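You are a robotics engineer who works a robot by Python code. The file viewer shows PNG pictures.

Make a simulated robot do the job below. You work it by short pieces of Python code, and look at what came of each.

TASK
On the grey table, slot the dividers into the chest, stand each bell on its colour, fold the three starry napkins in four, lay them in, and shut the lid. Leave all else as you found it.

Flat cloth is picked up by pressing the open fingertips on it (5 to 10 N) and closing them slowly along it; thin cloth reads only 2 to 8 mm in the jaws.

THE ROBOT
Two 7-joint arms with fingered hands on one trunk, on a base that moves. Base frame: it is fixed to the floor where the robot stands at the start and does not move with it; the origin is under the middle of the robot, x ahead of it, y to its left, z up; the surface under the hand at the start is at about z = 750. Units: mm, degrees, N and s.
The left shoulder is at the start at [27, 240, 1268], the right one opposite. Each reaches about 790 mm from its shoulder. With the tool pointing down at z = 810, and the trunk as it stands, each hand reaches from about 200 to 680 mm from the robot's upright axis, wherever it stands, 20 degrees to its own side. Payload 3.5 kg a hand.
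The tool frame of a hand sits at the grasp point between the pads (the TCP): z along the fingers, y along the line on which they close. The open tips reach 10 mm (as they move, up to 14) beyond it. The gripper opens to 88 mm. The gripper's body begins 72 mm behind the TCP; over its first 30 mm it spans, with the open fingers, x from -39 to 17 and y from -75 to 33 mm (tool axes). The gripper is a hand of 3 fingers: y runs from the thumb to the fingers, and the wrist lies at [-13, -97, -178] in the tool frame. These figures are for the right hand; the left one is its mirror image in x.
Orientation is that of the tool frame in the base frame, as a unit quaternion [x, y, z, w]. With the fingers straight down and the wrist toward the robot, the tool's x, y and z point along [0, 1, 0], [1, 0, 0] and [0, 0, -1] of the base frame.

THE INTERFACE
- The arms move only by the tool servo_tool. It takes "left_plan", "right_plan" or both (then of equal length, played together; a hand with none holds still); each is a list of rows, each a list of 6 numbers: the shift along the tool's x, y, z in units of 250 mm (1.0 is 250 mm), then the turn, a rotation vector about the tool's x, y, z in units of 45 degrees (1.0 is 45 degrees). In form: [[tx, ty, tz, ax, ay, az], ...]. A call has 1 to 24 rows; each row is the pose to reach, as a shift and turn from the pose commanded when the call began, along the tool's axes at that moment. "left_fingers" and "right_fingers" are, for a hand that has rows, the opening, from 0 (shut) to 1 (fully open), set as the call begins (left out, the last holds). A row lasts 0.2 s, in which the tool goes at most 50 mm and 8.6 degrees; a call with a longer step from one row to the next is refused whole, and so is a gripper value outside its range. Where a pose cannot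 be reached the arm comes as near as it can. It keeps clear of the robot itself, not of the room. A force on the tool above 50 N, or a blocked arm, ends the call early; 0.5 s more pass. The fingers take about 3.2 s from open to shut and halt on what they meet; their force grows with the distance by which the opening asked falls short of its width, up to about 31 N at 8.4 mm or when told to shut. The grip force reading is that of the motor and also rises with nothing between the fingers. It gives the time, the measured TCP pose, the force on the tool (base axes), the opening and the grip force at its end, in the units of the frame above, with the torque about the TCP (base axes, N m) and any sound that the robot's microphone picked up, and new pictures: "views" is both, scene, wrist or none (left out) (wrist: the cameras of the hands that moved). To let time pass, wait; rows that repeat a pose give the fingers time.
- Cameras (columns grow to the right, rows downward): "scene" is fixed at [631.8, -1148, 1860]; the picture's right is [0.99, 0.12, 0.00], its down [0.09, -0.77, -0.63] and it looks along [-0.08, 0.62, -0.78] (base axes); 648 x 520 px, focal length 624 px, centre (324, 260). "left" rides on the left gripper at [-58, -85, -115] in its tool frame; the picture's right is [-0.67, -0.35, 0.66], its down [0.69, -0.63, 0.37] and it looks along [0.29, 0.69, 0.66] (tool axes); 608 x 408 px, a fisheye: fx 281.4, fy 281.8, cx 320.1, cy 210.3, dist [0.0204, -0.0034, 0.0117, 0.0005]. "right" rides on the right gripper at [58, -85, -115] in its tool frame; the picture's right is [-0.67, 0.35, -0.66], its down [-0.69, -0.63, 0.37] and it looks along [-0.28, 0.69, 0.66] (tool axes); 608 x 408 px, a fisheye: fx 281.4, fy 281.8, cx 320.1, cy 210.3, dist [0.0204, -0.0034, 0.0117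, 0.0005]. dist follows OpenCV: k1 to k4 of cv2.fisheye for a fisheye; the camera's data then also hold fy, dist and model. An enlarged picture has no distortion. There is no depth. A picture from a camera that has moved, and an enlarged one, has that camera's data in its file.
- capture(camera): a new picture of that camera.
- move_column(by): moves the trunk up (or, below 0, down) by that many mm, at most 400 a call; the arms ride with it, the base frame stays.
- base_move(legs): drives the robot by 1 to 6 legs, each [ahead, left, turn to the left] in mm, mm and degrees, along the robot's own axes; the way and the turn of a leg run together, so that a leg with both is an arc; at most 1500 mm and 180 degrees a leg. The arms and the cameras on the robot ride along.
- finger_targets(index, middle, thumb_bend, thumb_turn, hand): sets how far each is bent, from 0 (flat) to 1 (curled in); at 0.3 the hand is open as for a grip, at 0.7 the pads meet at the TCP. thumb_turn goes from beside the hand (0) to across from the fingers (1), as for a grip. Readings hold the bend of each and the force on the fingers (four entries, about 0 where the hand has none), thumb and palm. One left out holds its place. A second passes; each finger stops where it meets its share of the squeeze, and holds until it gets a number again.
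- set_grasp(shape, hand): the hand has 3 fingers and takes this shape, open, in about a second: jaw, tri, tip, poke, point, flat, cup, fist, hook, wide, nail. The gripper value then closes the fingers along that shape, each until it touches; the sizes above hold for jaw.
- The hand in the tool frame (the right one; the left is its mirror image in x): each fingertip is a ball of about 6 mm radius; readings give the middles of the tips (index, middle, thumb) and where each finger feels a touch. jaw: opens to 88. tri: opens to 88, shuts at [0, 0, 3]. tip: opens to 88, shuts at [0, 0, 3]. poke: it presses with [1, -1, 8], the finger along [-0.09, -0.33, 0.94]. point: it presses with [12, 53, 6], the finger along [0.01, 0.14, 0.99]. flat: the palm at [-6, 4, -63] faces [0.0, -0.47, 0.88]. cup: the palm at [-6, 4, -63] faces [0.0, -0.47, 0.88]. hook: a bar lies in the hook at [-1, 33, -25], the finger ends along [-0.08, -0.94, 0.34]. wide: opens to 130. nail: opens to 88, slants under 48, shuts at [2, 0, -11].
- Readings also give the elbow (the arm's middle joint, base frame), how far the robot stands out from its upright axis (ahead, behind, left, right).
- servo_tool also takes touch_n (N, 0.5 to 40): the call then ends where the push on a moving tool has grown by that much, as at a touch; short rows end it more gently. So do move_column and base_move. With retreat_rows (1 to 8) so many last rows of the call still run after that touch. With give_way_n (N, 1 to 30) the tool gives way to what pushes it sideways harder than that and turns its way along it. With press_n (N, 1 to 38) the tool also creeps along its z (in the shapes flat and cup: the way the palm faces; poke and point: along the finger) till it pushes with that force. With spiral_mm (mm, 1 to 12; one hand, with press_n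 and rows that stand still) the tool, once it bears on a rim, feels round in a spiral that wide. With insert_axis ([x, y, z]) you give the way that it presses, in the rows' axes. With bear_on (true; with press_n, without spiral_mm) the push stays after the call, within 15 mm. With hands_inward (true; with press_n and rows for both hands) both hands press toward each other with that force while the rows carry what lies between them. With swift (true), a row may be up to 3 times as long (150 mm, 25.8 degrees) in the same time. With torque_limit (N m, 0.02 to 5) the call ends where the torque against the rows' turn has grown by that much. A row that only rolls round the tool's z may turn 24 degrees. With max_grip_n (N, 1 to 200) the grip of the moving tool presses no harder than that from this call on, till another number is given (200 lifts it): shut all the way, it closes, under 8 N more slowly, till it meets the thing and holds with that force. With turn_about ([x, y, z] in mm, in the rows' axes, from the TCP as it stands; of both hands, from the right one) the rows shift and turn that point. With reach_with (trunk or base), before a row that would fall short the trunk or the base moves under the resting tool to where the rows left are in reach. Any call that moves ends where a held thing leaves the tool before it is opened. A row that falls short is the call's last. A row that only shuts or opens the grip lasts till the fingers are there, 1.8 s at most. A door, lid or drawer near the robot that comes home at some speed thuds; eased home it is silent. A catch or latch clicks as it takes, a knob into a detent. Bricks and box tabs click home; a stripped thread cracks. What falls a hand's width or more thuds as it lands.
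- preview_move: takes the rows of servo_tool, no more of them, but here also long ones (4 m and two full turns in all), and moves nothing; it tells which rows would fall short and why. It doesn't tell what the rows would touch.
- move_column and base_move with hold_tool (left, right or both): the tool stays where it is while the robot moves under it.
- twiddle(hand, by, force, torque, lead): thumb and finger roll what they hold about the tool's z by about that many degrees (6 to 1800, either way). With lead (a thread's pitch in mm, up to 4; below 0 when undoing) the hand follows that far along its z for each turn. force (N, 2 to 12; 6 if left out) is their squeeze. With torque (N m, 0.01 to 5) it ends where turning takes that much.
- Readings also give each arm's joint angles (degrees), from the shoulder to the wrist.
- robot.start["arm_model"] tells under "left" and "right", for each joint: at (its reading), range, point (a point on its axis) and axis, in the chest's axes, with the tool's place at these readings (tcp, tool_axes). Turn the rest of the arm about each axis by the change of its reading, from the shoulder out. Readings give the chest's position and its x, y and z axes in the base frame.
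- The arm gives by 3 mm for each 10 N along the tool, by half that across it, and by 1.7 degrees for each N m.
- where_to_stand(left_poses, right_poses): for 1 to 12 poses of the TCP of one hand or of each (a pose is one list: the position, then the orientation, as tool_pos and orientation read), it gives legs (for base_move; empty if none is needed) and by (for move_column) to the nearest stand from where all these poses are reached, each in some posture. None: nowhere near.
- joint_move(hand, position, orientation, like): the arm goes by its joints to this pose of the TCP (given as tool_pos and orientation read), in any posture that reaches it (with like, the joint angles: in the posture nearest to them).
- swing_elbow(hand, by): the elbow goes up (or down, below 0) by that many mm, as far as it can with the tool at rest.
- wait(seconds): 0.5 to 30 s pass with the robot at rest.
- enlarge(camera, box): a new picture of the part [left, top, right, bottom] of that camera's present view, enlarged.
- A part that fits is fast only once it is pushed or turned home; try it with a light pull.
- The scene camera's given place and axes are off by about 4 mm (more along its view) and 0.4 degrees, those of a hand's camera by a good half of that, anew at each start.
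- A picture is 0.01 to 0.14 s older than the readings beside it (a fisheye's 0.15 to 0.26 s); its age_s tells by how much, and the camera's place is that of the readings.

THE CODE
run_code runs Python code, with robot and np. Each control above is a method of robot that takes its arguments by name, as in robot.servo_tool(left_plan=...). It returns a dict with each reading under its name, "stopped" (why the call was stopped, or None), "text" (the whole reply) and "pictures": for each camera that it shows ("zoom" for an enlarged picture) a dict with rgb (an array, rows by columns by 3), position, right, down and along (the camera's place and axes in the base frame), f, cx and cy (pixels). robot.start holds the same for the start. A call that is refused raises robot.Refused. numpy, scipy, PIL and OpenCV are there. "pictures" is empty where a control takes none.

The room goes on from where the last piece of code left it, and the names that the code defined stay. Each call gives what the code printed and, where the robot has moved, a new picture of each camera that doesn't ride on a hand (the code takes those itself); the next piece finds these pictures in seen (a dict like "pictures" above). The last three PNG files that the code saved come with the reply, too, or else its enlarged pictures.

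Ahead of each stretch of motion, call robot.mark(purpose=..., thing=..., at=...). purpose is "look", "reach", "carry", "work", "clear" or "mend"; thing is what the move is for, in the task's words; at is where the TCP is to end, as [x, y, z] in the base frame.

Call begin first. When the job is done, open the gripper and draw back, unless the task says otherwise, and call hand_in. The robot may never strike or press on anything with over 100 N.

Request:
begin()

```text
The code runs in /workdir/runs/start0.
time: 0.0
left_tool_pos: [405.0, -2.2, 908.5]
left_orientation: [0.707, 0.707, 0.0, -0.001]
left_ft_force: [0.0, 0.0, 0.0]
left_moment: [0.0, 0.0, 0.0]
left_grip_width: 87.6
left_grasp_force: 0.1
left_shape: jaw
left_bend: [0.3, 0.3, 0.3, 0.97]
left_finger forces: [0.0, 0.0, 0.0, 0.0, 0.0, 0.0]
left_fingertips: [[-4.7, 49.0, 1.7], [8.1, 50.3, 2.9], [0.8, -50.3, 1.2]]
left_joint angles: [19.5, 0.3, -40.4, 104.9, 20.9, -110.7, 79.8]
left_elbow: [132.0, 216.0, 986.0]
right_tool_pos: [339.6, -446.3, 965.6]
right_orientation: [0.706, 0.708, -0.001, -0.001]
right_ft_force: [0.0, 0.0, 0.0]
right_moment: [0.0, 0.0, 0.0]
right_grip_width: 87.6
right_grasp_force: 0.0
right_shape: jaw
right_bend: [0.3, 0.3, 0.3, 0.97]
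right_finger forces: [0.1, 0.1, 0.0, 0.0, 0.0, 0.1]
right_fingertips: [[4.9, 49.5, 2.2], [-9.5, 49.7, 3.1], [-0.8, -50.0, 0.8]]
right_joint angles: [-24.6, 101.8, -9.0, 121.0, 49.7, -29.7, 67.7]
right_elbow: [26.0, -538.0, 1318.0]
trunk travel left (down, up): [-343.0, 112.0]
robot x, y, heading: [-1.2, -0.8, 0.4]
stands out: [470.0, 230.0, 300.0, 610.0]
chest position: [-18.2, -2.2, 1267.7]
chest axes: [[0.9994, 0.0001, -0.0359], [0.0, 1.0, 0.0018], [0.0359, -0.0018, 0.9994]]
at 0 s; pictures: scene
```

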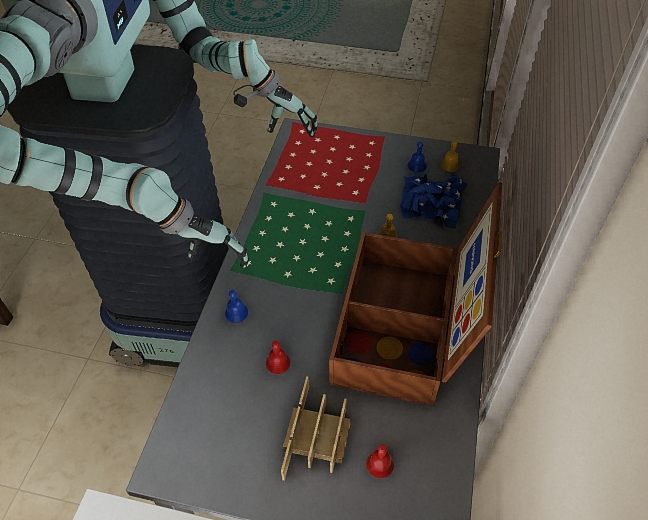

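```python
import numpy as np, cv2
from PIL import Image
print(robot.start.keys())
print(robot.start['text'] if 'text' in robot.start else '')
print(robot.start['arm_model'])
def save(p,name):
    Image.fromarray(np.asarray(p['rgb']).astype(np.uint8)).save(name)
z1=robot.enlarge(camera='scene',box=[320,170,510,410]);
z2=robot.enlarge(camera='scene',box=[250,360,410,490]);
z3=robot.enlarge(camera='scene',box=[370,125,490,245]);
for i,z in enumerate([z1,z2,z3]):
    p=z['pictures']['zoom']; print({k:v for k,v in p.items() if k!='rgb'},p['rgb'].shape); save(p,f'z{i}.png')
```

```text
dict_keys(['stopped', 'text', 'time', 'left_tool_pos', 'left_orientation', 'left_ft_force', 'left_moment', 'left_grip_width', 'left_grasp_force', 'left_shape', 'left_bend', 'left_finger forces', 'left_fingertips', 'left_joint angles', 'left_elbow', 'right_tool_pos', 'right_orientation', 'right_ft_force', 'right_moment', 'right_grip_width', 'right_grasp_force', 'right_shape', 'right_bend', 'right_finger forces', 'right_fingertips', 'right_joint angles', 'right_elbow', 'trunk travel left (down, up)', 'robot x, y, heading', 'stands out', 'chest position', 'chest axes', 'pictures', 'arm_model'])
time: 0.0
left_tool_pos: [405.0, -2.2, 908.5]
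left_orientation: [0.707, 0.707, 0.0, -0.001]
left_ft_force: [0.0, 0.0, 0.0]
left_moment: [0.0, 0.0, 0.0]
left_grip_width: 87.6
left_grasp_force: 0.1
left_shape: jaw
left_bend: [0.3, 0.3, 0.3, 0.97]
left_finger forces: [0.0, 0.0, 0.0, 0.0, 0.0, 0.0]
left_fingertips: [[-4.7, 49.0, 1.7], [8.1, 50.3, 2.9], [0.8, -50.3, 1.2]]
left_joint angles: [19.5, 0.3, -40.4, 104.9, 20.9, -110.7, 79.8]
left_elbow: [132.0, 216.0, 986.0]
right_tool_pos: [339.6, -446.3, 965.6]
right_orientation: [0.706, 0.708, -0.001, -0.001]
right_ft_force: [0.0, 0.0, 0.0]
right_moment: [0.0, 0.0, 0.0]
right_grip_width: 87.6
right_grasp_force: 0.0
right_shape: jaw
right_bend: [0.3, 0.3, 0.3, 0.97]
right_finger forces: [0.1, 0.1, 0.0, 0.0, 0.0, 0.1]
right_fingertips: [[4.9, 49.5, 2.2], [-9.5, 49.7, 3.1], [-0.8, -50.0, 0.8]]
right_joint angles: [-24.6, 101.8, -9.0, 121.0, 49.7, -29.7, 67.7]
right_elbow: [26.0, -538.0, 1318.0]
trunk travel left (down, up): [-343.0, 112.0]
robot x, y, heading: [-1.2, -0.8, 0.4]
stands out: [470.0, 230.0, 300.0, 610.0]
chest position: [-18.2, -2.2, 1267.7]
chest axes: [[0.9994, 0.0001, -0.0359], [0.0, 1.0, 0.0018], [0.0359, -0.0018, 0.9994]]
{'left': {'at': [19.45, 0.27, -40.41, 104.94, 20.92, -110.7, 79.79], 'range': [[-66.0, 170.0], [-23.0, 147.0], [-147.0, 147.0], [2.0, 144.0], [-164.0, 164.0], [-164.0, 164.0], [-172.0, 172.0]], 'point': [[38.6, 175.2, 0.8], [45.3, 242.3, 1.8], [74.2, 241.1, -83.8], [160.4, 217.6, -276.8], [224.6, 148.6, -258.8], [331.5, 14.0, -168.0], [366.2, 14.0, -210.7]], 'axis': [[0.0002, -0.9559, -0.2938], [0.9426, -0.0979, 0.3193], [-0.3196, 0.013, 0.9475], [-0.6849, -0.6942, -0.2215], [-0.5503, 0.692, -0.4672], [-0.9769, -0.1542, -0.1482], [-0.6301, 0.0016, 0.7765]], 'slides': [False, False, False, False, False, False, False], 'tcp': [434.7, 1.0, -342.2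], 'tool_axes': [[-0.0003, 1.0, -0.0023], [0.9994, 0.0004, 0.0359], [0.0359, -0.0023, -0.9994]]}, 'right': {'at': [-24.62, 101.85, -8.97, 121.04, 49.69, -29.66, 67.68], 'range': [[-66.0, 170.0], [-23.0, 147.0], [-147.0, 147.0], [2.0, 144.0], [-164.0, 164.0], [-164.0, 164.0], [-172.0, 172.0]], 'point': [[38.6, -170.8, 1.5], [30.3, -237.6, 3.3], [26.8, -325.8, 22.7], [42.6, -535.8, 52.7], [121.3, -528.0, -1.6], [264.1, -455.2, -111.7], [298.7, -455.3, -154.4]], 'axis': [[-0.0004, -0.9548, 0.2972], [-0.9095, 0.1239, 0.3968], [-0.0391, -0.9758, 0.2151], [0.5506, 0.1586, 0.8196], [0.7346, 0.3742, -0.5659], [0.9377, -0.3273, 0.117], [0.6298, -0.0014, -0.7767]], 'slides': [False, False, False, False, False, False, False], 'tcp': [367.2, -442.9, -286.0], 'tool_axes': [[-0.0014, 1.0, -0.0029], [0.9994, 0.0015, 0.0356], [0.0356, -0.0028, -0.9994]]}}
{'position': array([  631.8, -1148. ,  1860. ]), 'right': array([0.9926, 0.1216, 0.    ]), 'down': array([ 0.0948, -0.7733, -0.6269]), 'along': array([-0.0762,  0.6222, -0.7791]), 'f': 1352.2, 'cx': 126.8, 'cy': 195.0, 'age_s': 0.052} (520, 648, 3)
{'position': array([  631.8, -1148. ,  1860. ]), 'right': array([0.9926, 0.1216, 0.    ]), 'down': array([ 0.0948, -0.7733, -0.6269]), 'along': array([-0.0762,  0.6222, -0.7791]), 'f': 2496.5, 'cx': 300.0, 'cy': -400.0, 'age_s': 0.052} (520, 648, 3)
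{'position': array([  631.8, -1148. ,  1860. ]), 'right': array([0.9926, 0.1216, 0.    ]), 'down': array([ 0.0948, -0.7733, -0.6269]), 'along': array([-0.0762,  0.6222, -0.7791]), 'f': 2704.5, 'cx': -135.3, 'cy': 585.0, 'age_s': 0.052} (520, 648, 3)
at 0 s; pictures: z0.png, z1.png, z2.png
```

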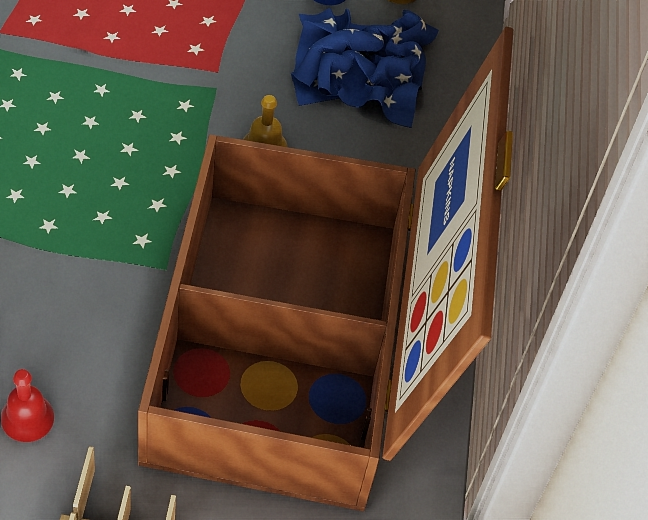

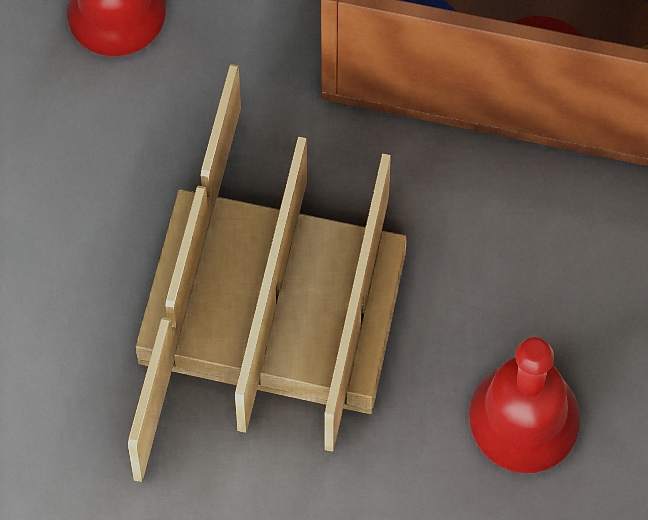

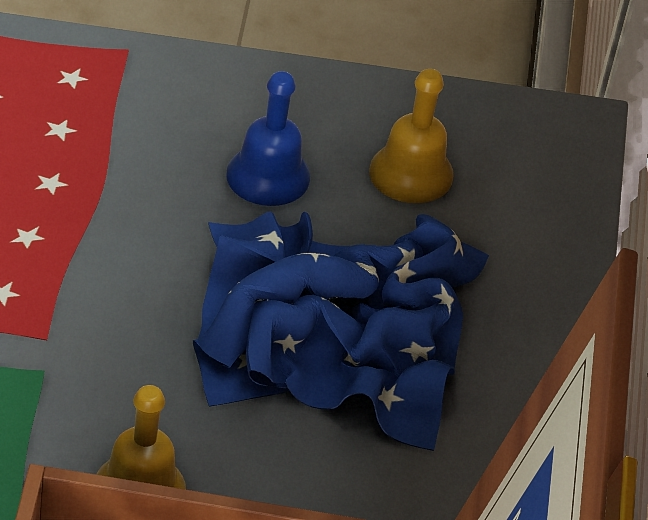

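```python
import numpy as np, cv2
from PIL import Image
def save(p,name):
    Image.fromarray(np.asarray(p['rgb']).astype(np.uint8)).save(name)
def zoom(cam,box,name=None):
    z=robot.enlarge(camera=cam,box=box); p=z['pictures']['zoom']
    if name: save(p,name)
    return p
def cap(cam,name=None):
    z=robot.capture(camera=cam); p=z['pictures'][cam]
    if name: save(p,name)
    return p
def info(p): return {k:v for k,v in p.items() if k!='rgb'}
pl=cap('left','l.png'); pr=cap('right','r.png')
print(info(pl)); print(info(pr))
zA=zoom('scene',[325,290,455,394],'zA.png'); print(info(zA))
```

```text
{'position': array([ 319.2,  -60.5, 1024.5]), 'right': array([-0.3484, -0.6696, -0.656 ]), 'down': array([-0.631 ,  0.685 , -0.3642]), 'along': array([ 0.6932,  0.287 , -0.6611]), 'f': 281.4, 'cx': 320.1, 'cy': 210.3, 'fy': 281.8, 'dist': array([ 0.0204, -0.0034,  0.0117,  0.0005]), 'model': 'fisheye', 'age_s': 0.177}
{'position': array([ 254.5, -387. , 1081.2]), 'right': array([ 0.3512, -0.6695,  0.6545]), 'down': array([-0.6282, -0.6869, -0.3655]), 'along': array([ 0.6943, -0.2828, -0.6618]), 'f': 281.4, 'cx': 320.1, 'cy': 210.3, 'fy': 281.8, 'dist': array([ 0.0204, -0.0034,  0.0117,  0.0005]), 'model': 'fisheye', 'age_s': 0.213}
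{'position': array([  631.8, -1148. ,  1860. ]), 'right': array([0.9926, 0.1216, 0.    ]), 'down': array([ 0.0948, -0.7733, -0.6269]), 'along': array([-0.0762,  0.6222, -0.7791]), 'f': 3111.0, 'cx': -5.0, 'cy': -148.7, 'age_s': 0.052}
at 0 s; pictures: l.png, r.png, zA.png
```

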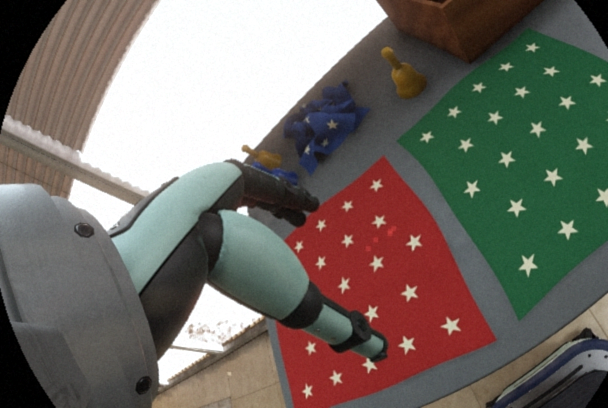

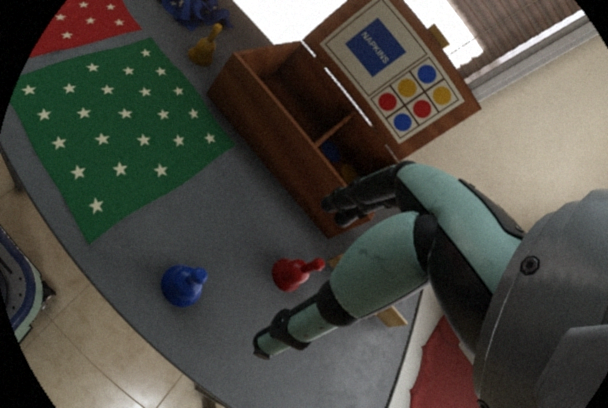

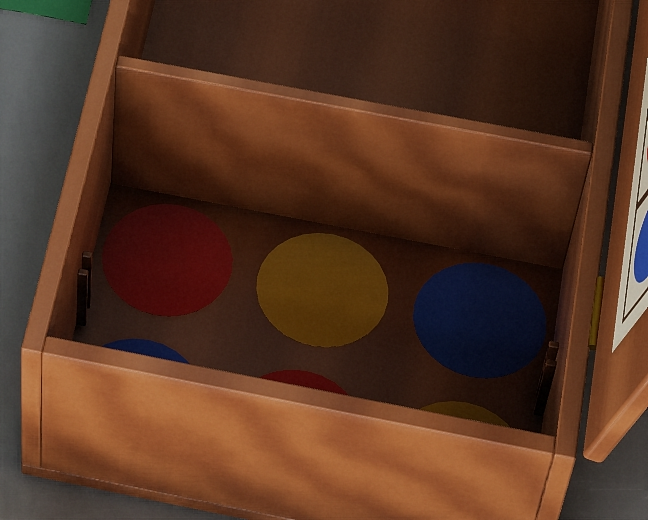

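```python
def ray(p,u,v):
    if p.get('model')=='fisheye':
        K=np.array([[p['f'],0,p['cx']],[0,p['fy'],p['cy']],[0,0,1]])
        xd=(u-p['cx'])/p['f']; yd=(v-p['cy'])/p['fy']; td=np.hypot(xd,yd); k=p['dist']; t=td
        for _ in range(20):
            f=t*(1+k[0]*t**2+k[1]*t**4+k[2]*t**6+k[3]*t**8)-td
            df=1+3*k[0]*t**2+5*k[1]*t**4+7*k[2]*t**6+9*k[3]*t**8
            t-=f/df
        s=np.sin(t)/max(td,1e-9); d=np.array([xd*s,yd*s,np.cos(t)])
    else:
        d=np.array([(u-p['cx'])/p['f'],(v-p['cy'])/p.get('fy',p['f']),1.0])
    w=d[0]*np.array(p['right'])+d[1]*np.array(p['down'])+d[2]*np.array(p['along'])
    return np.array(p['position'],float),w/np.linalg.norm(w)
def onz(p,u,v,z):
    o,d=ray(p,u,v); return o+d*(z-o[2])/d[2]
def proj(p,X):
    X=np.asarray(X,float)-np.array(p['position'])
    x,y,z=X@np.array(p['right']),X@np.array(p['down']),X@np.array(p['along'])
    if p.get('model')=='fisheye':
        r=np.hypot(x,y); t=np.arctan2(r,z); k=p['dist']
        td=t*(1+k[0]*t**2+k[1]*t**4+k[2]*t**6+k[3]*t**8)
        return np.array([p['cx']+p['f']*td*x/r,p['cy']+p['fy']*td*y/r])
    return np.array([p['cx']+p['f']*x/z,p['cy']+p.get('fy',p['f'])*y/z])
def tri(*obs):
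    A=np.zeros((3,3));b=np.zeros(3);R=[]
    for p,u,v in obs:
        o,d=ray(p,u,v);M=np.eye(3)-np.outer(d,d);A+=M;b+=M@o;R.append((o,d))
    X=np.linalg.solve(A,b)
    return X.round(1),[round(float(np.linalg.norm(np.cross(X-o,d))),1) for o,d in R]
np.set_printoptions(precision=1,suppress=True)
S0=robot.start['pictures']['scene']
zB=zoom('scene',[220,110,400,300],'zB.png')
zC=zoom('right',[190,0,490,260],'zC.png')
zD=zoom('scene',[265,365,365,485],'zD.png')
print(info(zB),info(zC),info(zD))
```

```text
{'position': array([  631.8, -1148. ,  1860. ]), 'right': array([1. , 0.1, 0. ]), 'down': array([ 0.1, -0.8, -0.6]), 'along': array([-0.1,  0.6, -0.8]), 'f': 1708.1, 'cx': 362.3, 'cy': 410.5, 'age_s': 0.052} {'position': array([ 254.5, -387. , 1081.2]), 'right': array([ 0.4, -0.7,  0.7]), 'down': array([-0.6, -0.7, -0.4]), 'along': array([ 0.7, -0.3, -0.7]), 'f': 413.1, 'cx': 253.6, 'cy': 480.9, 'age_s': 0.213} {'position': array([  631.8, -1148. ,  1860. ]), 'right': array([1. , 0.1, 0. ]), 'down': array([ 0.1, -0.8, -0.6]), 'along': array([-0.1,  0.6, -0.8]), 'f': 2704.5, 'cx': 363.0, 'cy': -455.0, 'age_s': 0.052}
at 0 s; pictures: zB.png, zC.png, zD.png
```

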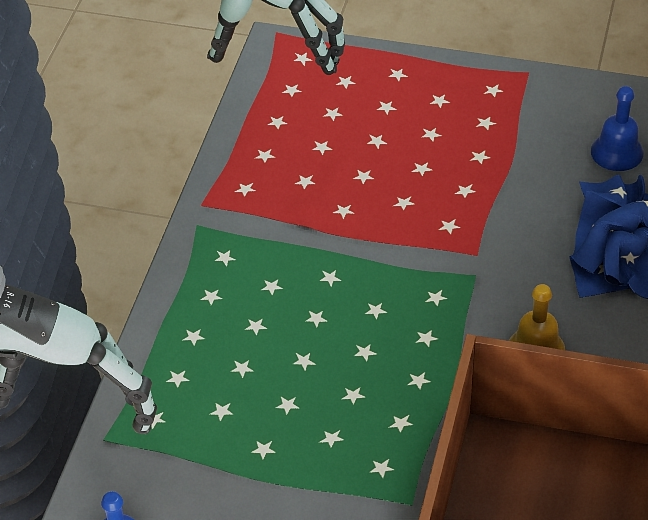

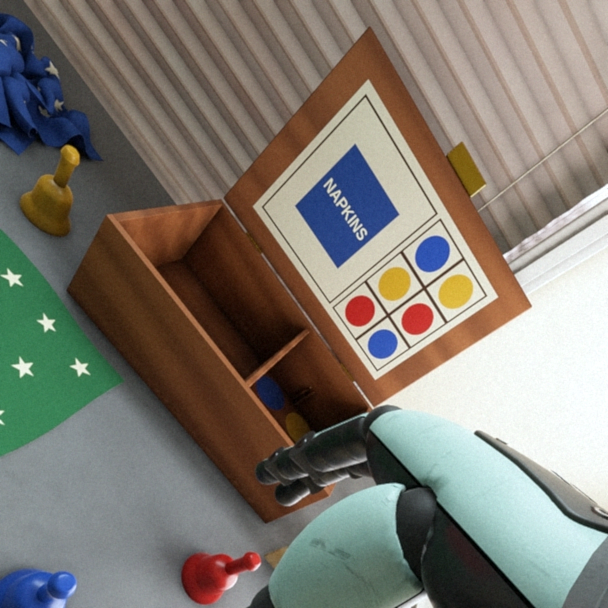

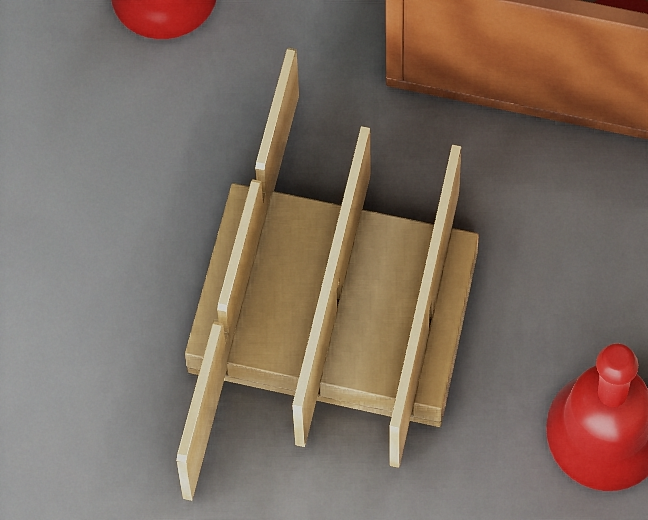

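```python
np.set_printoptions(precision=3,suppress=True)
z0={'position':np.array([631.8,-1148,1860.]),'right':S0['right'],'down':S0['down'],'along':S0['along'],'f':1352.2,'cx':126.8,'cy':195.0}
print('green far right corner',tri((zB,414,504),(zC,122,381)))
print('green star', tri((zB,381,468),(zC,80,369)))
print('green star2', tri((zB,401,423),(zC,47,324)))
print('green star3', tri((zB,419,381),(zC,11,277)))
print('green star left', tri((zB,226,257),(pl,527,265)), tri((zB,226,257),(pl,527,265),(pr,29,90)))
print('red star', tri((zB,245,189),(pl,452,326)), tri((zB,450,226),(pl,376,185)))
print('chest top corner FL',tri((z0,209,136),(zC,108,214)))
print('chest top corner BL',tri((z0,414,169),(zC,222,200)))
print('chest bottom FR',tri((z0,138,463),(zC,267,522)))
print('lid top L',tri((z0,512,29),(zC,371,27)))
print('lid top R',tri((z0,490,337),(zC,531,307)))
print('partition front', tri((zA,118,62),(zC,248,384)), 'back',tri((zA,590,147),(zC,306,331)))
print('yellow bell top', tri((z0,269,101),(zC,70,154)))
print('red bell top', tri((z0,23,377),(zC,251,561)))
print('blue bell top', tri((zB,112,501),(zC,62,584)))
for n,(u,v) in dict(r1=(276,33),r2=(528,72),r3=(478,255),r4=(202,206),g1=(197,225),g2=(476,275),g3=(414,504),g4=(104,441),t1=(255,22)).items(): print(n,onz(zB,u,v,750))
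for u,v in [(284,118),(499,149),(127,491),(471,519),(478,430)]: print('table',onz(S0,u,v,750))
```

```text
green far right corner (array([ 575.3, -344.6,  739.9]), [0.2, 0.2])
green star (array([ 545. , -312.4,  741.3]), [0.3, 0.3])
green star2 (array([ 556.4, -262.8,  741.3]), [1.0, 1.0])
green star3 (array([ 566.9, -212.6,  740.2]), [2.5, 2.5])
green star left (array([372.8, -91.7, 738.1]), [5.0, 5.0]) (array([372.6, -90.9, 742.2]), [5.6, 5.6, 3.7])
red star (array([375.2,   3.2, 732.3]), [4.2, 4.2]) (array([575.6, -26.5, 738.7]), [0.6, 0.6])
chest top corner FL (array([ 605.1, -246.6,  843.2]), [3.1, 3.1])
chest top corner BL (array([ 807.8, -269.2,  845.8]), [1.7, 1.7])
chest bottom FR (array([ 571. , -570.1,  748.5]), [0.4, 0.4])
lid top L (array([ 857.3, -274.9, 1048.8]), [3.2, 3.2])
lid top R (array([ 823.9, -597.9, 1048.9]), [0.5, 0.5])
partition front (array([ 594.7, -434.1,  842. ]), [1.7, 1.7]) back (array([ 781.1, -451.4,  838.3]), [0.2, 0.2])
yellow bell top (array([ 662.6, -168.7,  817.9]), [2.5, 2.5])
red bell top (array([ 461.6, -534.3,  816. ]), [1.9, 1.9])
blue bell top (array([ 351.2, -422.6,  812.4]), [1.7, 1.7])
r1 [376.544 215.709 750.   ]
r2 [634.01  186.383 750.   ]
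r3 [604.75  -70.582 750.   ]
r4 [346.904 -39.064 750.   ]
g1 [346.809 -63.924 750.   ]
g2 [604.943 -95.421 750.   ]
g3 [ 575.896 -351.678  750.   ]
g4 [ 316.328 -319.316  750.   ]
t1 [352.579 230.436 750.   ]
table [350.338 230.387 750.   ]
table [939.839 171.881 750.   ]
table [ 242.716 -821.31   750.   ]
table [ 842.143 -795.62   750.   ]
table [ 859.152 -631.992  750.   ]
at 0 s; pictures: none, as the robot has not moved
```

```python
from scipy.spatial.transform import Rotation as Rot
def Rdown(yaw=0,pitch=0,roll=0):
    # yaw: direction of tool y in base (deg); pitch>0: fingers lean forward (along tool y); roll about tool y
    R0=np.array([[0,1,0],[1,0,0],[0,0,-1.]]).T
    return Rot.from_euler('z',yaw,degrees=True).as_matrix()@R0@Rot.from_euler('x',-pitch,degrees=True).as_matrix()@Rot.from_euler('y',roll,degrees=True).as_matrix()
def Q(R): return [float(x) for x in Rot.from_matrix(R).as_quat()]
def P7(p,R): return [float(x) for x in p]+Q(R)
print(Rdown(0,20))
zR=zoom('scene',[0,0,330,380],'zR.png')
for u,v in [(185,362),(110,357),(103,310)]:
    print([onz(S0,u,v,z).round() for z in (0,100,200)])
for u,v in [(192,55),(185,100),(20,125),(170,45)]:
    print([onz(S0,u,v,z).round() for z in (700,800,900)])
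poses=[P7([520,-690,800],Rdown(-6)),P7([685,-505,800],Rdown(84)),P7([720,-505,800],Rdown(-6)),P7([750,-540,830],Rdown(-6))]
r=robot.where_to_stand(right_poses=poses); print(r['text'])
for p in poses: print(robot.where_to_stand(right_poses=[p])['text'])
```

```text
[[ 0.     0.94   0.342]
 [ 1.     0.     0.   ]
 [ 0.     0.342 -0.94 ]]
[array([  37., -159.,    0.]), array([  69., -212.,  100.]), array([ 101., -265.,  200.])]
[array([-221., -171.,    0.]), array([-175., -224.,  100.]), array([-129., -276.,  200.])]
[array([-310.,   12.,    0.]), array([-260.,  -50.,  100.]), array([-209., -113.,  200.])]
[array([-10., 573., 700.]), array([ 45., 425., 800.]), array([100., 276., 900.])]
[array([ 29., 340., 700.]), array([ 81., 212., 800.]), array([133.,  84., 900.])]
[array([-414.,  168.,  700.]), array([-324.,   55.,  800.]), array([-234.,  -59.,  900.])]
[array([-97., 621., 700.]), array([-34., 468., 800.]), array([ 29., 316., 900.])]
legs: [[150.0, -75.0, 0.0]]
by: -300.0
legs: [[75.0, -75.0, 0.0]]
by: -200.0
legs: [[75.0, -225.0, 0.0], [0.0, 0.0, 15.0]]
by: -300.0
legs: [[75.0, -75.0, 0.0]]
by: -300.0
legs: [[150.0, -75.0, 0.0]]
by: -300.0
at 0 s; pictures: scene, zR.png
```

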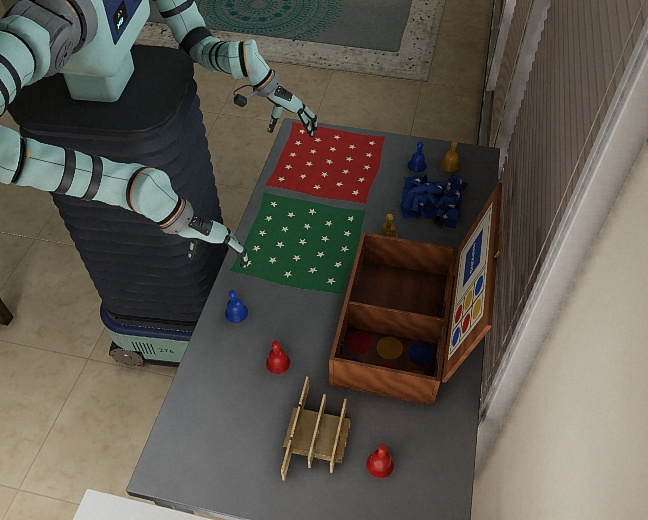

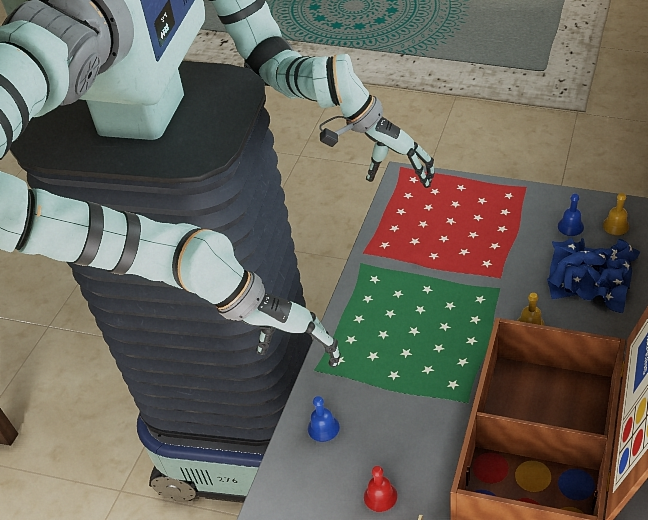

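```python
for z in (900,950,1000,1050):
    print(z,[onz(zR,u,v,z).round()[:2] for u,v in [(60,175),(170,183),(215,168),(240,130),(262,90),(250,67),(190,62)]])
for z in (150,200,250,300):
    print(z,[onz(zR,u,v,z).round()[:2] for u,v in [(137,425),(160,455),(260,468)]],[onz(pl,u,v,z).round()[:2] for u,v in [(490,400),(540,365),(590,340)]])
zL=zoom('left',[440,280,608,408],'zL.png'); zR2=zoom('right',[0,180,140,380],'zR2.png')
```

```text
900 [array([-173.,  -62.]), array([ 24., -59.]), array([ 89., -11.]), array([103., 100.]), array([112., 228.]), array([ 68., 301.]), array([-55., 304.])]
950 [array([-131., -118.]), array([  55., -116.]), array([117., -70.]), array([131.,  35.]), array([139., 156.]), array([ 97., 226.]), array([-20., 228.])]
1000 [array([ -89., -175.]), array([  87., -173.]), array([ 146., -129.]), array([158., -30.]), array([166.,  85.]), array([127., 150.]), array([ 16., 153.])]
1050 [array([ -47., -232.]), array([ 119., -229.]), array([ 174., -188.]), array([186., -95.]), array([193.,  13.]), array([156.,  75.]), array([52., 77.])]
150 [array([-243.,  -85.]), array([-160., -160.]), array([  82., -166.])] [array([223., 148.]), array([224., -19.]), array([ 189., -164.])]
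200 [array([-218., -116.]), array([-137., -189.]), array([  98., -195.])] [array([229., 136.]), array([230., -22.]), array([ 196., -158.])]
250 [array([-192., -147.]), array([-114., -218.]), array([ 114., -224.])] [array([234., 124.]), array([235., -24.]), array([ 203., -152.])]
300 [array([-166., -178.]), array([ -91., -247.]), array([ 130., -253.])] [array([240., 112.]), array([240., -26.]), array([ 211., -146.])]
at 0 s; pictures: zL.png, zR2.png
```

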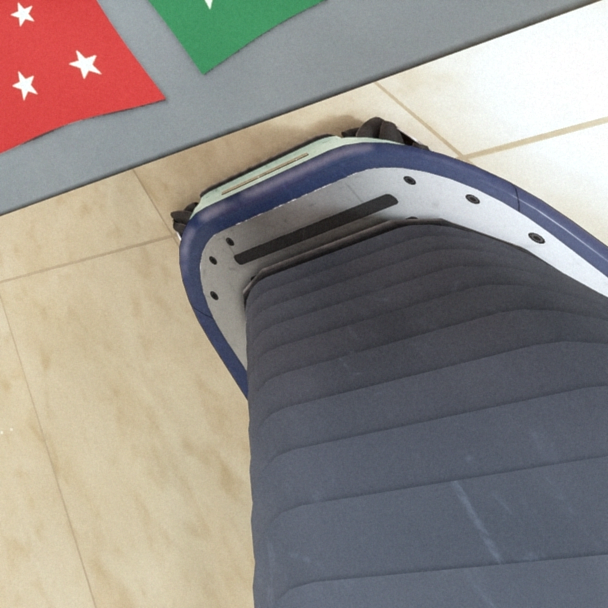

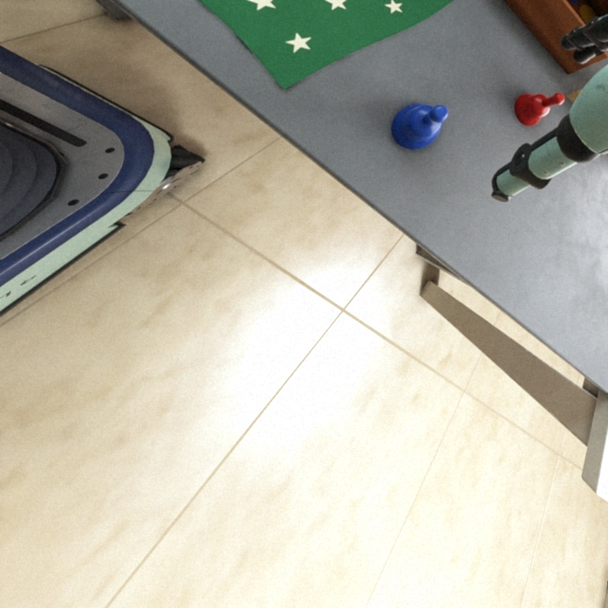

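```python
def stars(p,amin=25,amax=4000):
    im=np.asarray(p['rgb']).astype(np.float32)
    mn=im.min(2); mx=im.max(2)
    g=cv2.GaussianBlur(mn,(0,0),0.7)
    bg=cv2.morphologyEx(g,cv2.MORPH_OPEN,np.ones((41,41),np.uint8))
    m=((g-bg>55)&(mn/np.maximum(mx,1)>0.6)).astype(np.uint8)
    n,lab,st,ce=cv2.connectedComponentsWithStats(m)
    out=[]
    for i in range(1,n):
        x,y,w,h,a=st[i]
        if a<amin or a>amax or x<3 or y<3 or x+w>m.shape[1]-3 or y+h>m.shape[0]-3: continue
        mi=(lab==i).astype(np.uint8)
        ring=cv2.dilate(mi,np.ones((9,9),np.uint8))-cv2.dilate(mi,np.ones((5,5),np.uint8))
        c=im[ring>0]; sat=(c.max(1)-c.min(1))/np.maximum(c.max(1),1)
        if (sat>0.35).mean()<0.95: continue
        out.append((ce[i][0],ce[i][1],a,int(np.argmax(c.mean(0)))))
    return out
sg=zoom('scene',[228,185,372,300]); sr=zoom('scene',[258,112,390,212])
ST=[]
for p,col in ((sg,1),(sr,0)):
    for u,v,a,c in stars(p):
        if c==col: ST.append(dict(X=onz(p,u,v,748),col=c,obs=[('scene',None,p,u,v)]))
print(len(ST))
def addstars(cam,p,pose,tol=18):
    k=0
    for u,v,a,c in stars(p):
        X=onz(p,u,v,745)
        d=[np.linalg.norm((s['X']-X)[:2]) if s['col']==c else 1e9 for s in ST]; i=int(np.argmin(d))
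        if d[i]<tol: ST[i]['obs'].append((cam,pose,{k_:v_ for k_,v_ in p.items() if k_!='rgb'},u,v)); k+=1
    return k
for cam,box in (('left',[400,20,608,300]),('left',[270,150,500,408]),('right',[10,30,240,245]),('right',[20,0,150,60])):
    p=zoom(cam,box); print(cam,addstars(cam,p,0))
for s in ST:
    if len(s['obs'])>1: print(s['col'],len(s['obs']),tri(*[(o[2],o[3],o[4]) for o in s['obs']]))
```

```text
45
left 32
left 16
right 33
right 13
1 3 (array([371.8, -91.8, 743.3]), [5.6, 5.3, 4.2])
1 5 (array([ 470.3, -105.8,  745.1]), [5.7, 3.1, 3.5, 3.5, 3.4])
1 4 (array([ 419.2, -123.7,  744. ]), [5.9, 3.3, 3.6, 4.6])
1 3 (array([ 368.2, -142. ,  744.7]), [5.8, 5.5, 3.8])
1 4 (array([ 568.9, -117.9,  745.1]), [4.0, 3.5, 3.0, 2.9])
1 3 (array([ 517.4, -140.7,  744.1]), [3.3, 3.7, 4.2])
1 3 (array([ 465.8, -156.5,  744.3]), [4.1, 4.2, 4.1])
1 3 (array([ 413.8, -172.4,  744.6]), [5.0, 4.9, 3.9])
1 3 (array([ 361.2, -191.3,  745.4]), [6.0, 5.6, 3.5])
1 3 (array([ 565.3, -168.2,  744.8]), [2.9, 3.1, 3.9])
1 3 (array([ 513.6, -190.8,  744.7]), [3.5, 3.8, 3.9])
1 3 (array([ 462. , -207.5,  744.9]), [4.3, 4.5, 3.8])
1 3 (array([ 409.8, -222. ,  745.3]), [5.2, 5.1, 3.6])
1 3 (array([ 356.5, -240. ,  746.2]), [6.1, 5.7, 3.3])
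1 3 (array([ 563.4, -217.5,  745.3]), [3.0, 3.5, 3.8])
1 3 (array([ 509.4, -240.8,  745.4]), [3.6, 4.1, 3.5])
1 3 (array([ 455.1, -257.9,  745.6]), [4.5, 4.7, 3.6])
1 3 (array([ 400.5, -271.4,  746.4]), [5.5, 5.4, 3.4])
1 3 (array([ 553. , -266.2,  745.9]), [3.1, 3.8, 3.5])
1 3 (array([ 497.1, -289.1,  745.9]), [3.9, 4.3, 3.4])
1 3 (array([ 442.2, -307.4,  746.2]), [4.8, 5.0, 3.4])
1 3 (array([ 542.2, -315. ,  746.2]), [3.4, 4.1, 3.3])
0 2 (array([452.4, 180.3, 725.5]), [1.2, 1.2])
0 4 (array([595.8, 122.5, 743.3]), [5.8, 2.8, 3.6, 3.6])
0 5 (array([543.9, 100.3, 742.2]), [5.5, 2.0, 2.7, 4.1, 4.0])
0 5 (array([492.2,  84. , 742.3]), [5.7, 2.5, 3.0, 4.1, 4.1])
0 2 (array([386.9,  56.4, 728. ]), [2.8, 2.8])
0 5 (array([593.8,  72.7, 743.2]), [5.1, 1.7, 2.3, 3.9, 3.8])
0 5 (array([539.7,  49.5, 742.8]), [5.1, 2.4, 2.7, 4.1, 3.9])
0 5 (array([485.2,  32.2, 742.6]), [5.3, 2.6, 3.2, 3.9, 4.0])
0 5 (array([430.1,  18.3, 742.8]), [6.2, 3.5, 3.7, 3.9, 3.9])
0 2 (array([375.6,   3.6, 732.3]), [3.9, 3.9])
0 5 (array([583.5,  23.3, 743.8]), [4.7, 1.9, 2.4, 3.7, 3.7])
0 5 (array([527.3,   0.1, 743.3]), [4.8, 2.4, 2.9, 3.8, 3.8])
0 5 (array([472. , -18.6, 744.4]), [5.4, 3.1, 3.3, 3.8, 3.8])
0 5 (array([572.4, -26.5, 744.2]), [4.4, 2.3, 2.6, 3.7, 3.6])
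at 0 s; pictures: 023_zoom.png, 024_zoom.png, 025_zoom.png
```

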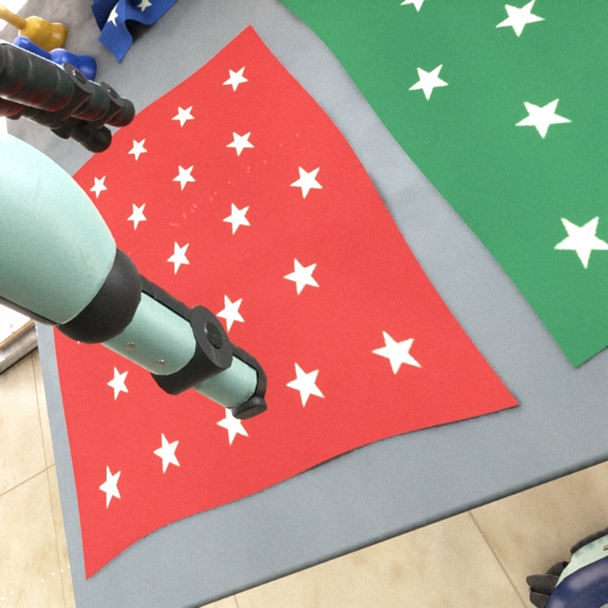

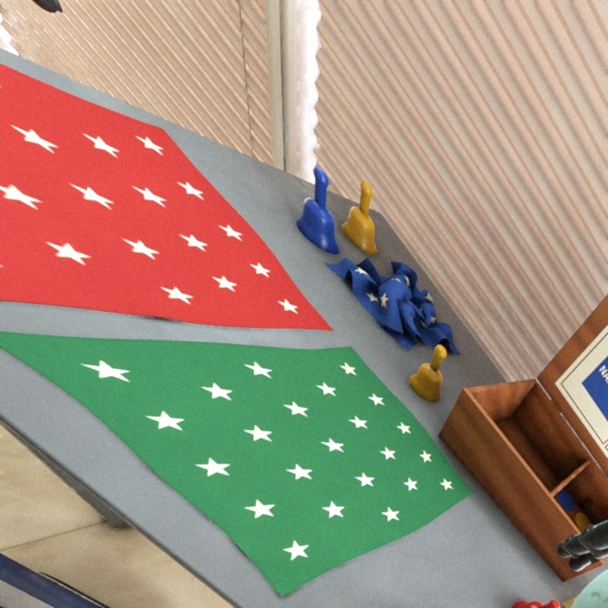

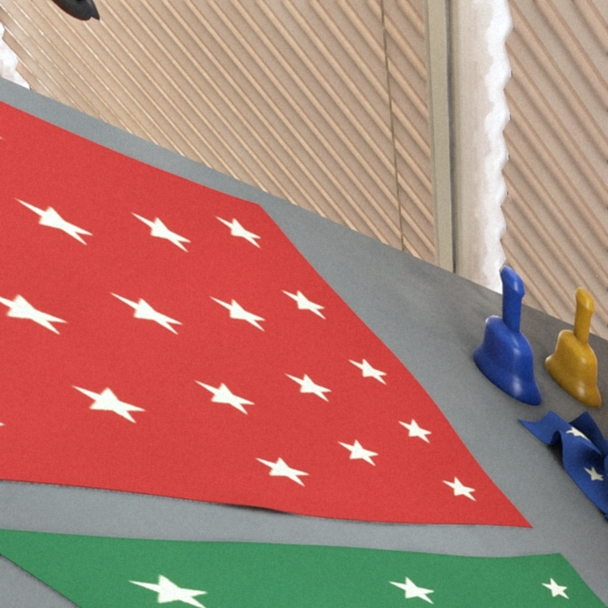

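```python
from scipy.optimize import least_squares
PT={}
for i,s in enumerate(ST):
    if len(s['obs'])>1: PT[f'star{i}']=[(o[0],o[1],info(o[2]),o[3],o[4],0.5) for o in s['obs']]
CAL={c:np.zeros(6) for c in ('scene','left','right')}
POSEOFF={}
def corr(p,cam,pose=None,cal=None,po=None):
    c=(cal or CAL)[cam]; A=np.array([p['right'],p['down'],p['along']]).T
    A2=A@Rot.from_rotvec(np.radians(c[3:])).as_matrix()
    pos=np.array(p['position'])+A@c[:3]
    po=POSEOFF if po is None else po
    if (cam,pose) in po:
        o=po[(cam,pose)]; pos=pos+o[:3]; A2=Rot.from_rotvec(np.radians(o[3:])).as_matrix()@A2
    q=dict(p); q.update(position=pos,right=A2[:,0],down=A2[:,1],along=A2[:,2]); return q
ZT=[750.0,3.0]   # prior of table height
def BA(verbose=True,extra=None):
    global CAL,POSEOFF,XP,ZFIT
    names=[n for n in PT if len(PT[n])>1]
    poses=sorted({(o[0],o[1]) for n in names for o in PT[n] if o[0]!='scene'})
    X0=np.array([tri(*[(corr(o[2],o[0]),o[3],o[4]) for o in PT[n]])[0] for n in names])
    cams=['scene','left','right']
    x0=np.r_[np.concatenate([CAL[c] for c in cams]),np.zeros(6*len(poses)),ZT[0],X0.ravel()]
    obs=[(i,o) for i,n in enumerate(names) for o in PT[n]]
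    keys={}
    for i,o in obs: keys.setdefault((o[0],o[1],tuple(np.round(o[2]['position'],1)),tuple(np.round(o[2]['along'],4))),[]).append((i,o))
    G=[]
    for k,l in keys.items():
        idx=np.array([i for i,o in l]); p=l[0][1][2]
        D=[];W=[]
        for i,o in l:
            _,d=ray(o[2],o[3],o[4]); A=np.array([p['right'],p['down'],p['along']]); D.append(A@d); W.append(min(o[2]['f'],2500)/o[5])
        G.append((k[0],k[1],p,idx,np.array(D),np.array(W)))
    isst=np.array([n.startswith('star') for n in names])
    def unpack(x):
        cal={c:x[6*i:6*i+6] for i,c in enumerate(cams)}
        po={k:x[18+6*i:24+6*i] for i,k in enumerate(poses)}
        b=18+6*len(poses); return cal,po,x[b],x[b+1:].reshape(-1,3)
    def res(x,split=False):
        cal,po,zt,X=unpack(x); r=[]
        for cam,pose,p,idx,D,W in G:
            q=corr(p,cam,pose,cal,po); A=np.array([q['right'],q['down'],q['along']])
            V=(X[idx]-q['position'])@A.T; V/=np.linalg.norm(V,axis=1)[:,None]
            r.append(((V-D)*W[:,None]).ravel())
        if split: return r
        r.append(cal['scene']/np.array([3,3,6,.3,.3,.3]))
        for c in ('left','right'): r.append(cal[c]/np.array([1.7,1.7,3,.2,.2,.2]))
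        for k in poses: r.append(po[k]/np.array([.5,.5,.5,.06,.06,.06]))
        r.append((X[isst,2]-zt-1.0)/0.4); r.append([(zt-ZT[0])/ZT[1]])
        if extra: r.append(extra(dict(zip(names,X)),zt))
        return np.concatenate(r)
    s=least_squares(res,x0,loss='soft_l1',f_scale=2,x_scale='jac',max_nfev=40)
    CAL,POSEOFF,ZFIT,X=unpack(s.x); XP=dict(zip(names,X))
    if verbose:
        for c in cams: print(c,CAL[c])
        print('zt',ZFIT,'cost',s.cost); 
        for g,r in zip(G,res(s.x,True)): print(g[0],g[1],len(g[3]),'rms',np.sqrt((r**2).mean()*3).round(2),POSEOFF.get((g[0],g[1])))
BA()
```

```text
scene [-0.268 -1.237 -2.02   0.226 -0.359  0.088]
left [ 0.513 -0.534  1.715  0.107 -0.126  0.107]
right [-0.287 -0.042 -1.574 -0.081 -0.08  -0.189]
zt 749.9082075866614 cost 8.580470539807584
scene None 36 rms 0.28 None
left 0 48 rms 0.37 [ 0.045 -0.048 -0.042  0.01  -0.011 -0.008]
right 0 46 rms 0.16 [-0.036  0.031  0.013 -0.009  0.014  0.008]
at 0 s; pictures: none, as the robot has not moved
```

```python
C=lambda p:corr(p,'scene'); CR=lambda p,k=0:corr(p,'right',k); CL=lambda p,k=0:corr(p,'left',k)
print('chest top corner FL',tri((C(z0),209,136),(CR(zC),108,214)))
print('chest top corner BL',tri((C(z0),414,169),(CR(zC),222,200)))
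print('chest bottom FR',tri((C(z0),138,463),(CR(zC),267,522)))
print('lid top L',tri((C(z0),512,29),(CR(zC),371,27)))
print('lid top R',tri((C(z0),490,337),(CR(zC),531,307)))
print('partition front', tri((C(zA),118,62),(CR(zC),248,384)), 'back',tri((C(zA),590,147),(CR(zC),306,331)))
print('yellow bell top', tri((C(z0),269,101),(CR(zC),70,154)))
print('red bell top', tri((C(z0),23,377),(CR(zC),251,561)))
print('blue bell top', tri((C(zB),112,501),(CR(zC),62,584)))
a=zoom('scene',[325,305,385,365]); b=zoom('scene',[400,325,460,385])
def big(p,name,box=None,s=2,gain=1.0,grid=0):
    im=np.asarray(p['rgb']).astype(np.float32)
    im=(255*(np.clip(im*gain/255,0,1))**0.8).astype(np.uint8)
    if box is None: box=[0,0,im.shape[1],im.shape[0]]
    im=im[box[1]:box[3],box[0]:box[2]]
    im=cv2.resize(im,None,fx=s,fy=s,interpolation=cv2.INTER_CUBIC)
    if grid:
        for u in range((box[0]//grid+1)*grid,box[2],grid):
            x=int((u-box[0]+0.5)*s); cv2.line(im,(x,0),(x,8),(255,255,0),1); cv2.putText(im,str(u),(x-12,20),0,0.35,(255,255,0),1)
        for v in range((box[1]//grid+1)*grid,box[3],grid):
            y=int((v-box[1]+0.5)*s); cv2.line(im,(0,y),(8,y),(255,255,0),1); cv2.putText(im,str(v),(10,y+4),0,0.35,(255,255,0),1)
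    Image.fromarray(im).save(name)
big(a,'a.png',s=1,gain=2.5); big(b,'b.png',s=1,gain=2.5)
c=zoom('right',[310,130,380,190]); big(c,'c.png',s=1,gain=1.3)
```

```text
chest top corner FL (array([ 595.8, -247.1,  849.1]), [1.0, 1.0])
chest top corner BL (array([ 798.4, -268. ,  849.3]), [0.3, 0.3])
chest bottom FR (array([ 563. , -566.9,  754.3]), [0.6, 0.6])
lid top L (array([ 850.2, -272.4, 1049.7]), [0.7, 0.7])
lid top R (array([ 817.5, -593.7, 1049. ]), [0.9, 0.9])
partition front (array([ 586. , -432. ,  847.2]), [1.2, 1.2]) back (array([ 772.3, -448.7,  841.5]), [1.0, 1.0])
yellow bell top (array([ 652.9, -169.8,  823.7]), [0.2, 0.2])
red bell top (array([ 454.2, -531.2,  822.2]), [0.6, 0.6])
blue bell top (array([ 344.6, -421.9,  822.6]), [0.1, 0.1])
at 0 s; pictures: a.png, b.png, c.png
```

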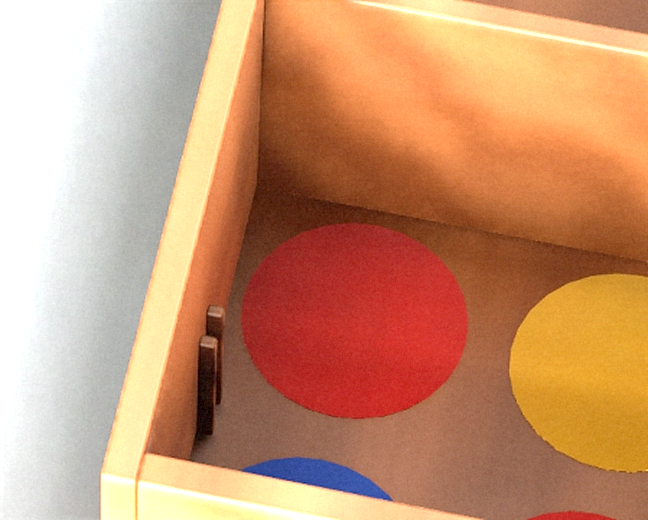

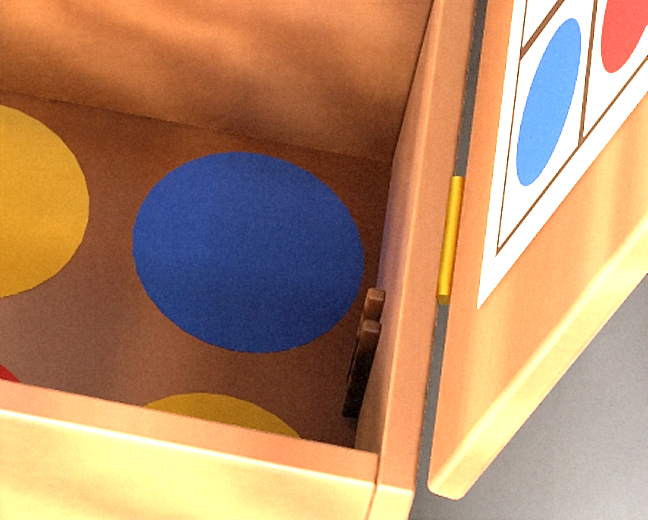

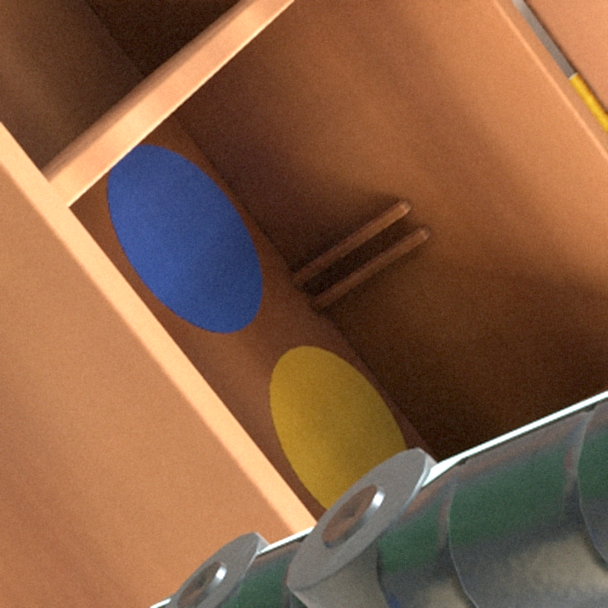

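```python
print('rib back L top',tri((C(b),376,294),(CR(c),404,206)))
print('rib back R top',tri((C(b),372,326),(CR(c),425,233)))
print('blue spot',tri((C(b),248,251),(CR(c),185,238)))
print('rib back R bottom', tri((C(b),343,415),(CR(c),316,305)))
for zt in (800,803):
    print('front ribs',onz(C(a),216,312,zt),onz(C(a),208,341,zt),'back',onz(C(b),376,294,zt),onz(C(b),372,326,zt))
zf=757
print('spots',onz(C(a),354,320,zf),onz(C(zA),322,290,zf),onz(C(b),248,251,zf), 'dia',np.linalg.norm(onz(C(a),241,316,zf)-onz(C(a),468,324,zf)))
zt=849
for n,(p,u,v) in dict(FRo=(a,102,473),FRi=(a,146,452),BRi=(b,378,453),BRo=(b,415,490),FLo=(z0,209,136),BLo=(z0,414,169),FLi=(z0,216,143),BLi=(z0,406,174),PFr=(zA,117,67),PFl=(zA,119,57),PBr=(zA,589,152),PBl=(zA,591,142)).items(): print(n,onz(C(p),u,v,zt))
d1=zoom('scene',[272,430,332,485]); d2=zoom('scene',[288,372,358,428])
big(d1,'a.png',s=1); big(d2,'b.png',s=1)
```

```text
rib back L top (array([ 765. , -512. ,  797.7]), [0.1, 0.1])
rib back R top (array([ 764.1, -520.6,  798. ]), [0.2, 0.2])
blue spot (array([ 740.1, -480.3,  758.1]), [0.1, 0.1])
rib back R bottom (array([ 763.2, -520.9,  759.3]), [0.7, 0.7])
front ribs [ 580.54  -494.851  800.   ] [ 579.545 -502.727  800.   ] back [ 764.766 -513.234  800.   ] [ 763.982 -521.526  800.   ]
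front ribs [ 580.684 -496.696  803.   ] [ 579.692 -504.55   803.   ] back [ 764.39  -515.027  803.   ] [ 763.608 -523.296  803.   ]
spots [ 611.27  -466.643  757.   ] [ 675.758 -473.39   757.   ] [ 740.286 -479.59   757.   ] dia 53.922674718398454
FRo [ 562.965 -567.77   849.   ]
FRi [ 571.709 -561.539  849.   ]
BRi [ 759.502 -580.63   849.   ]
BRo [ 767.239 -588.351  849.   ]
FLo [ 595.71 -248.27  849.  ]
BLo [ 798.55  -267.341  849.   ]
FLi [ 603.43  -256.712  849.   ]
BLi [ 790.759 -274.705  849.   ]
PFr [ 585.347 -437.082  849.   ]
PFl [ 585.652 -432.159  849.   ]
PBr [ 771.327 -455.096  849.   ]
PBl [ 772.075 -450.322  849.   ]
at 0 s; pictures: a.png, b.png
```

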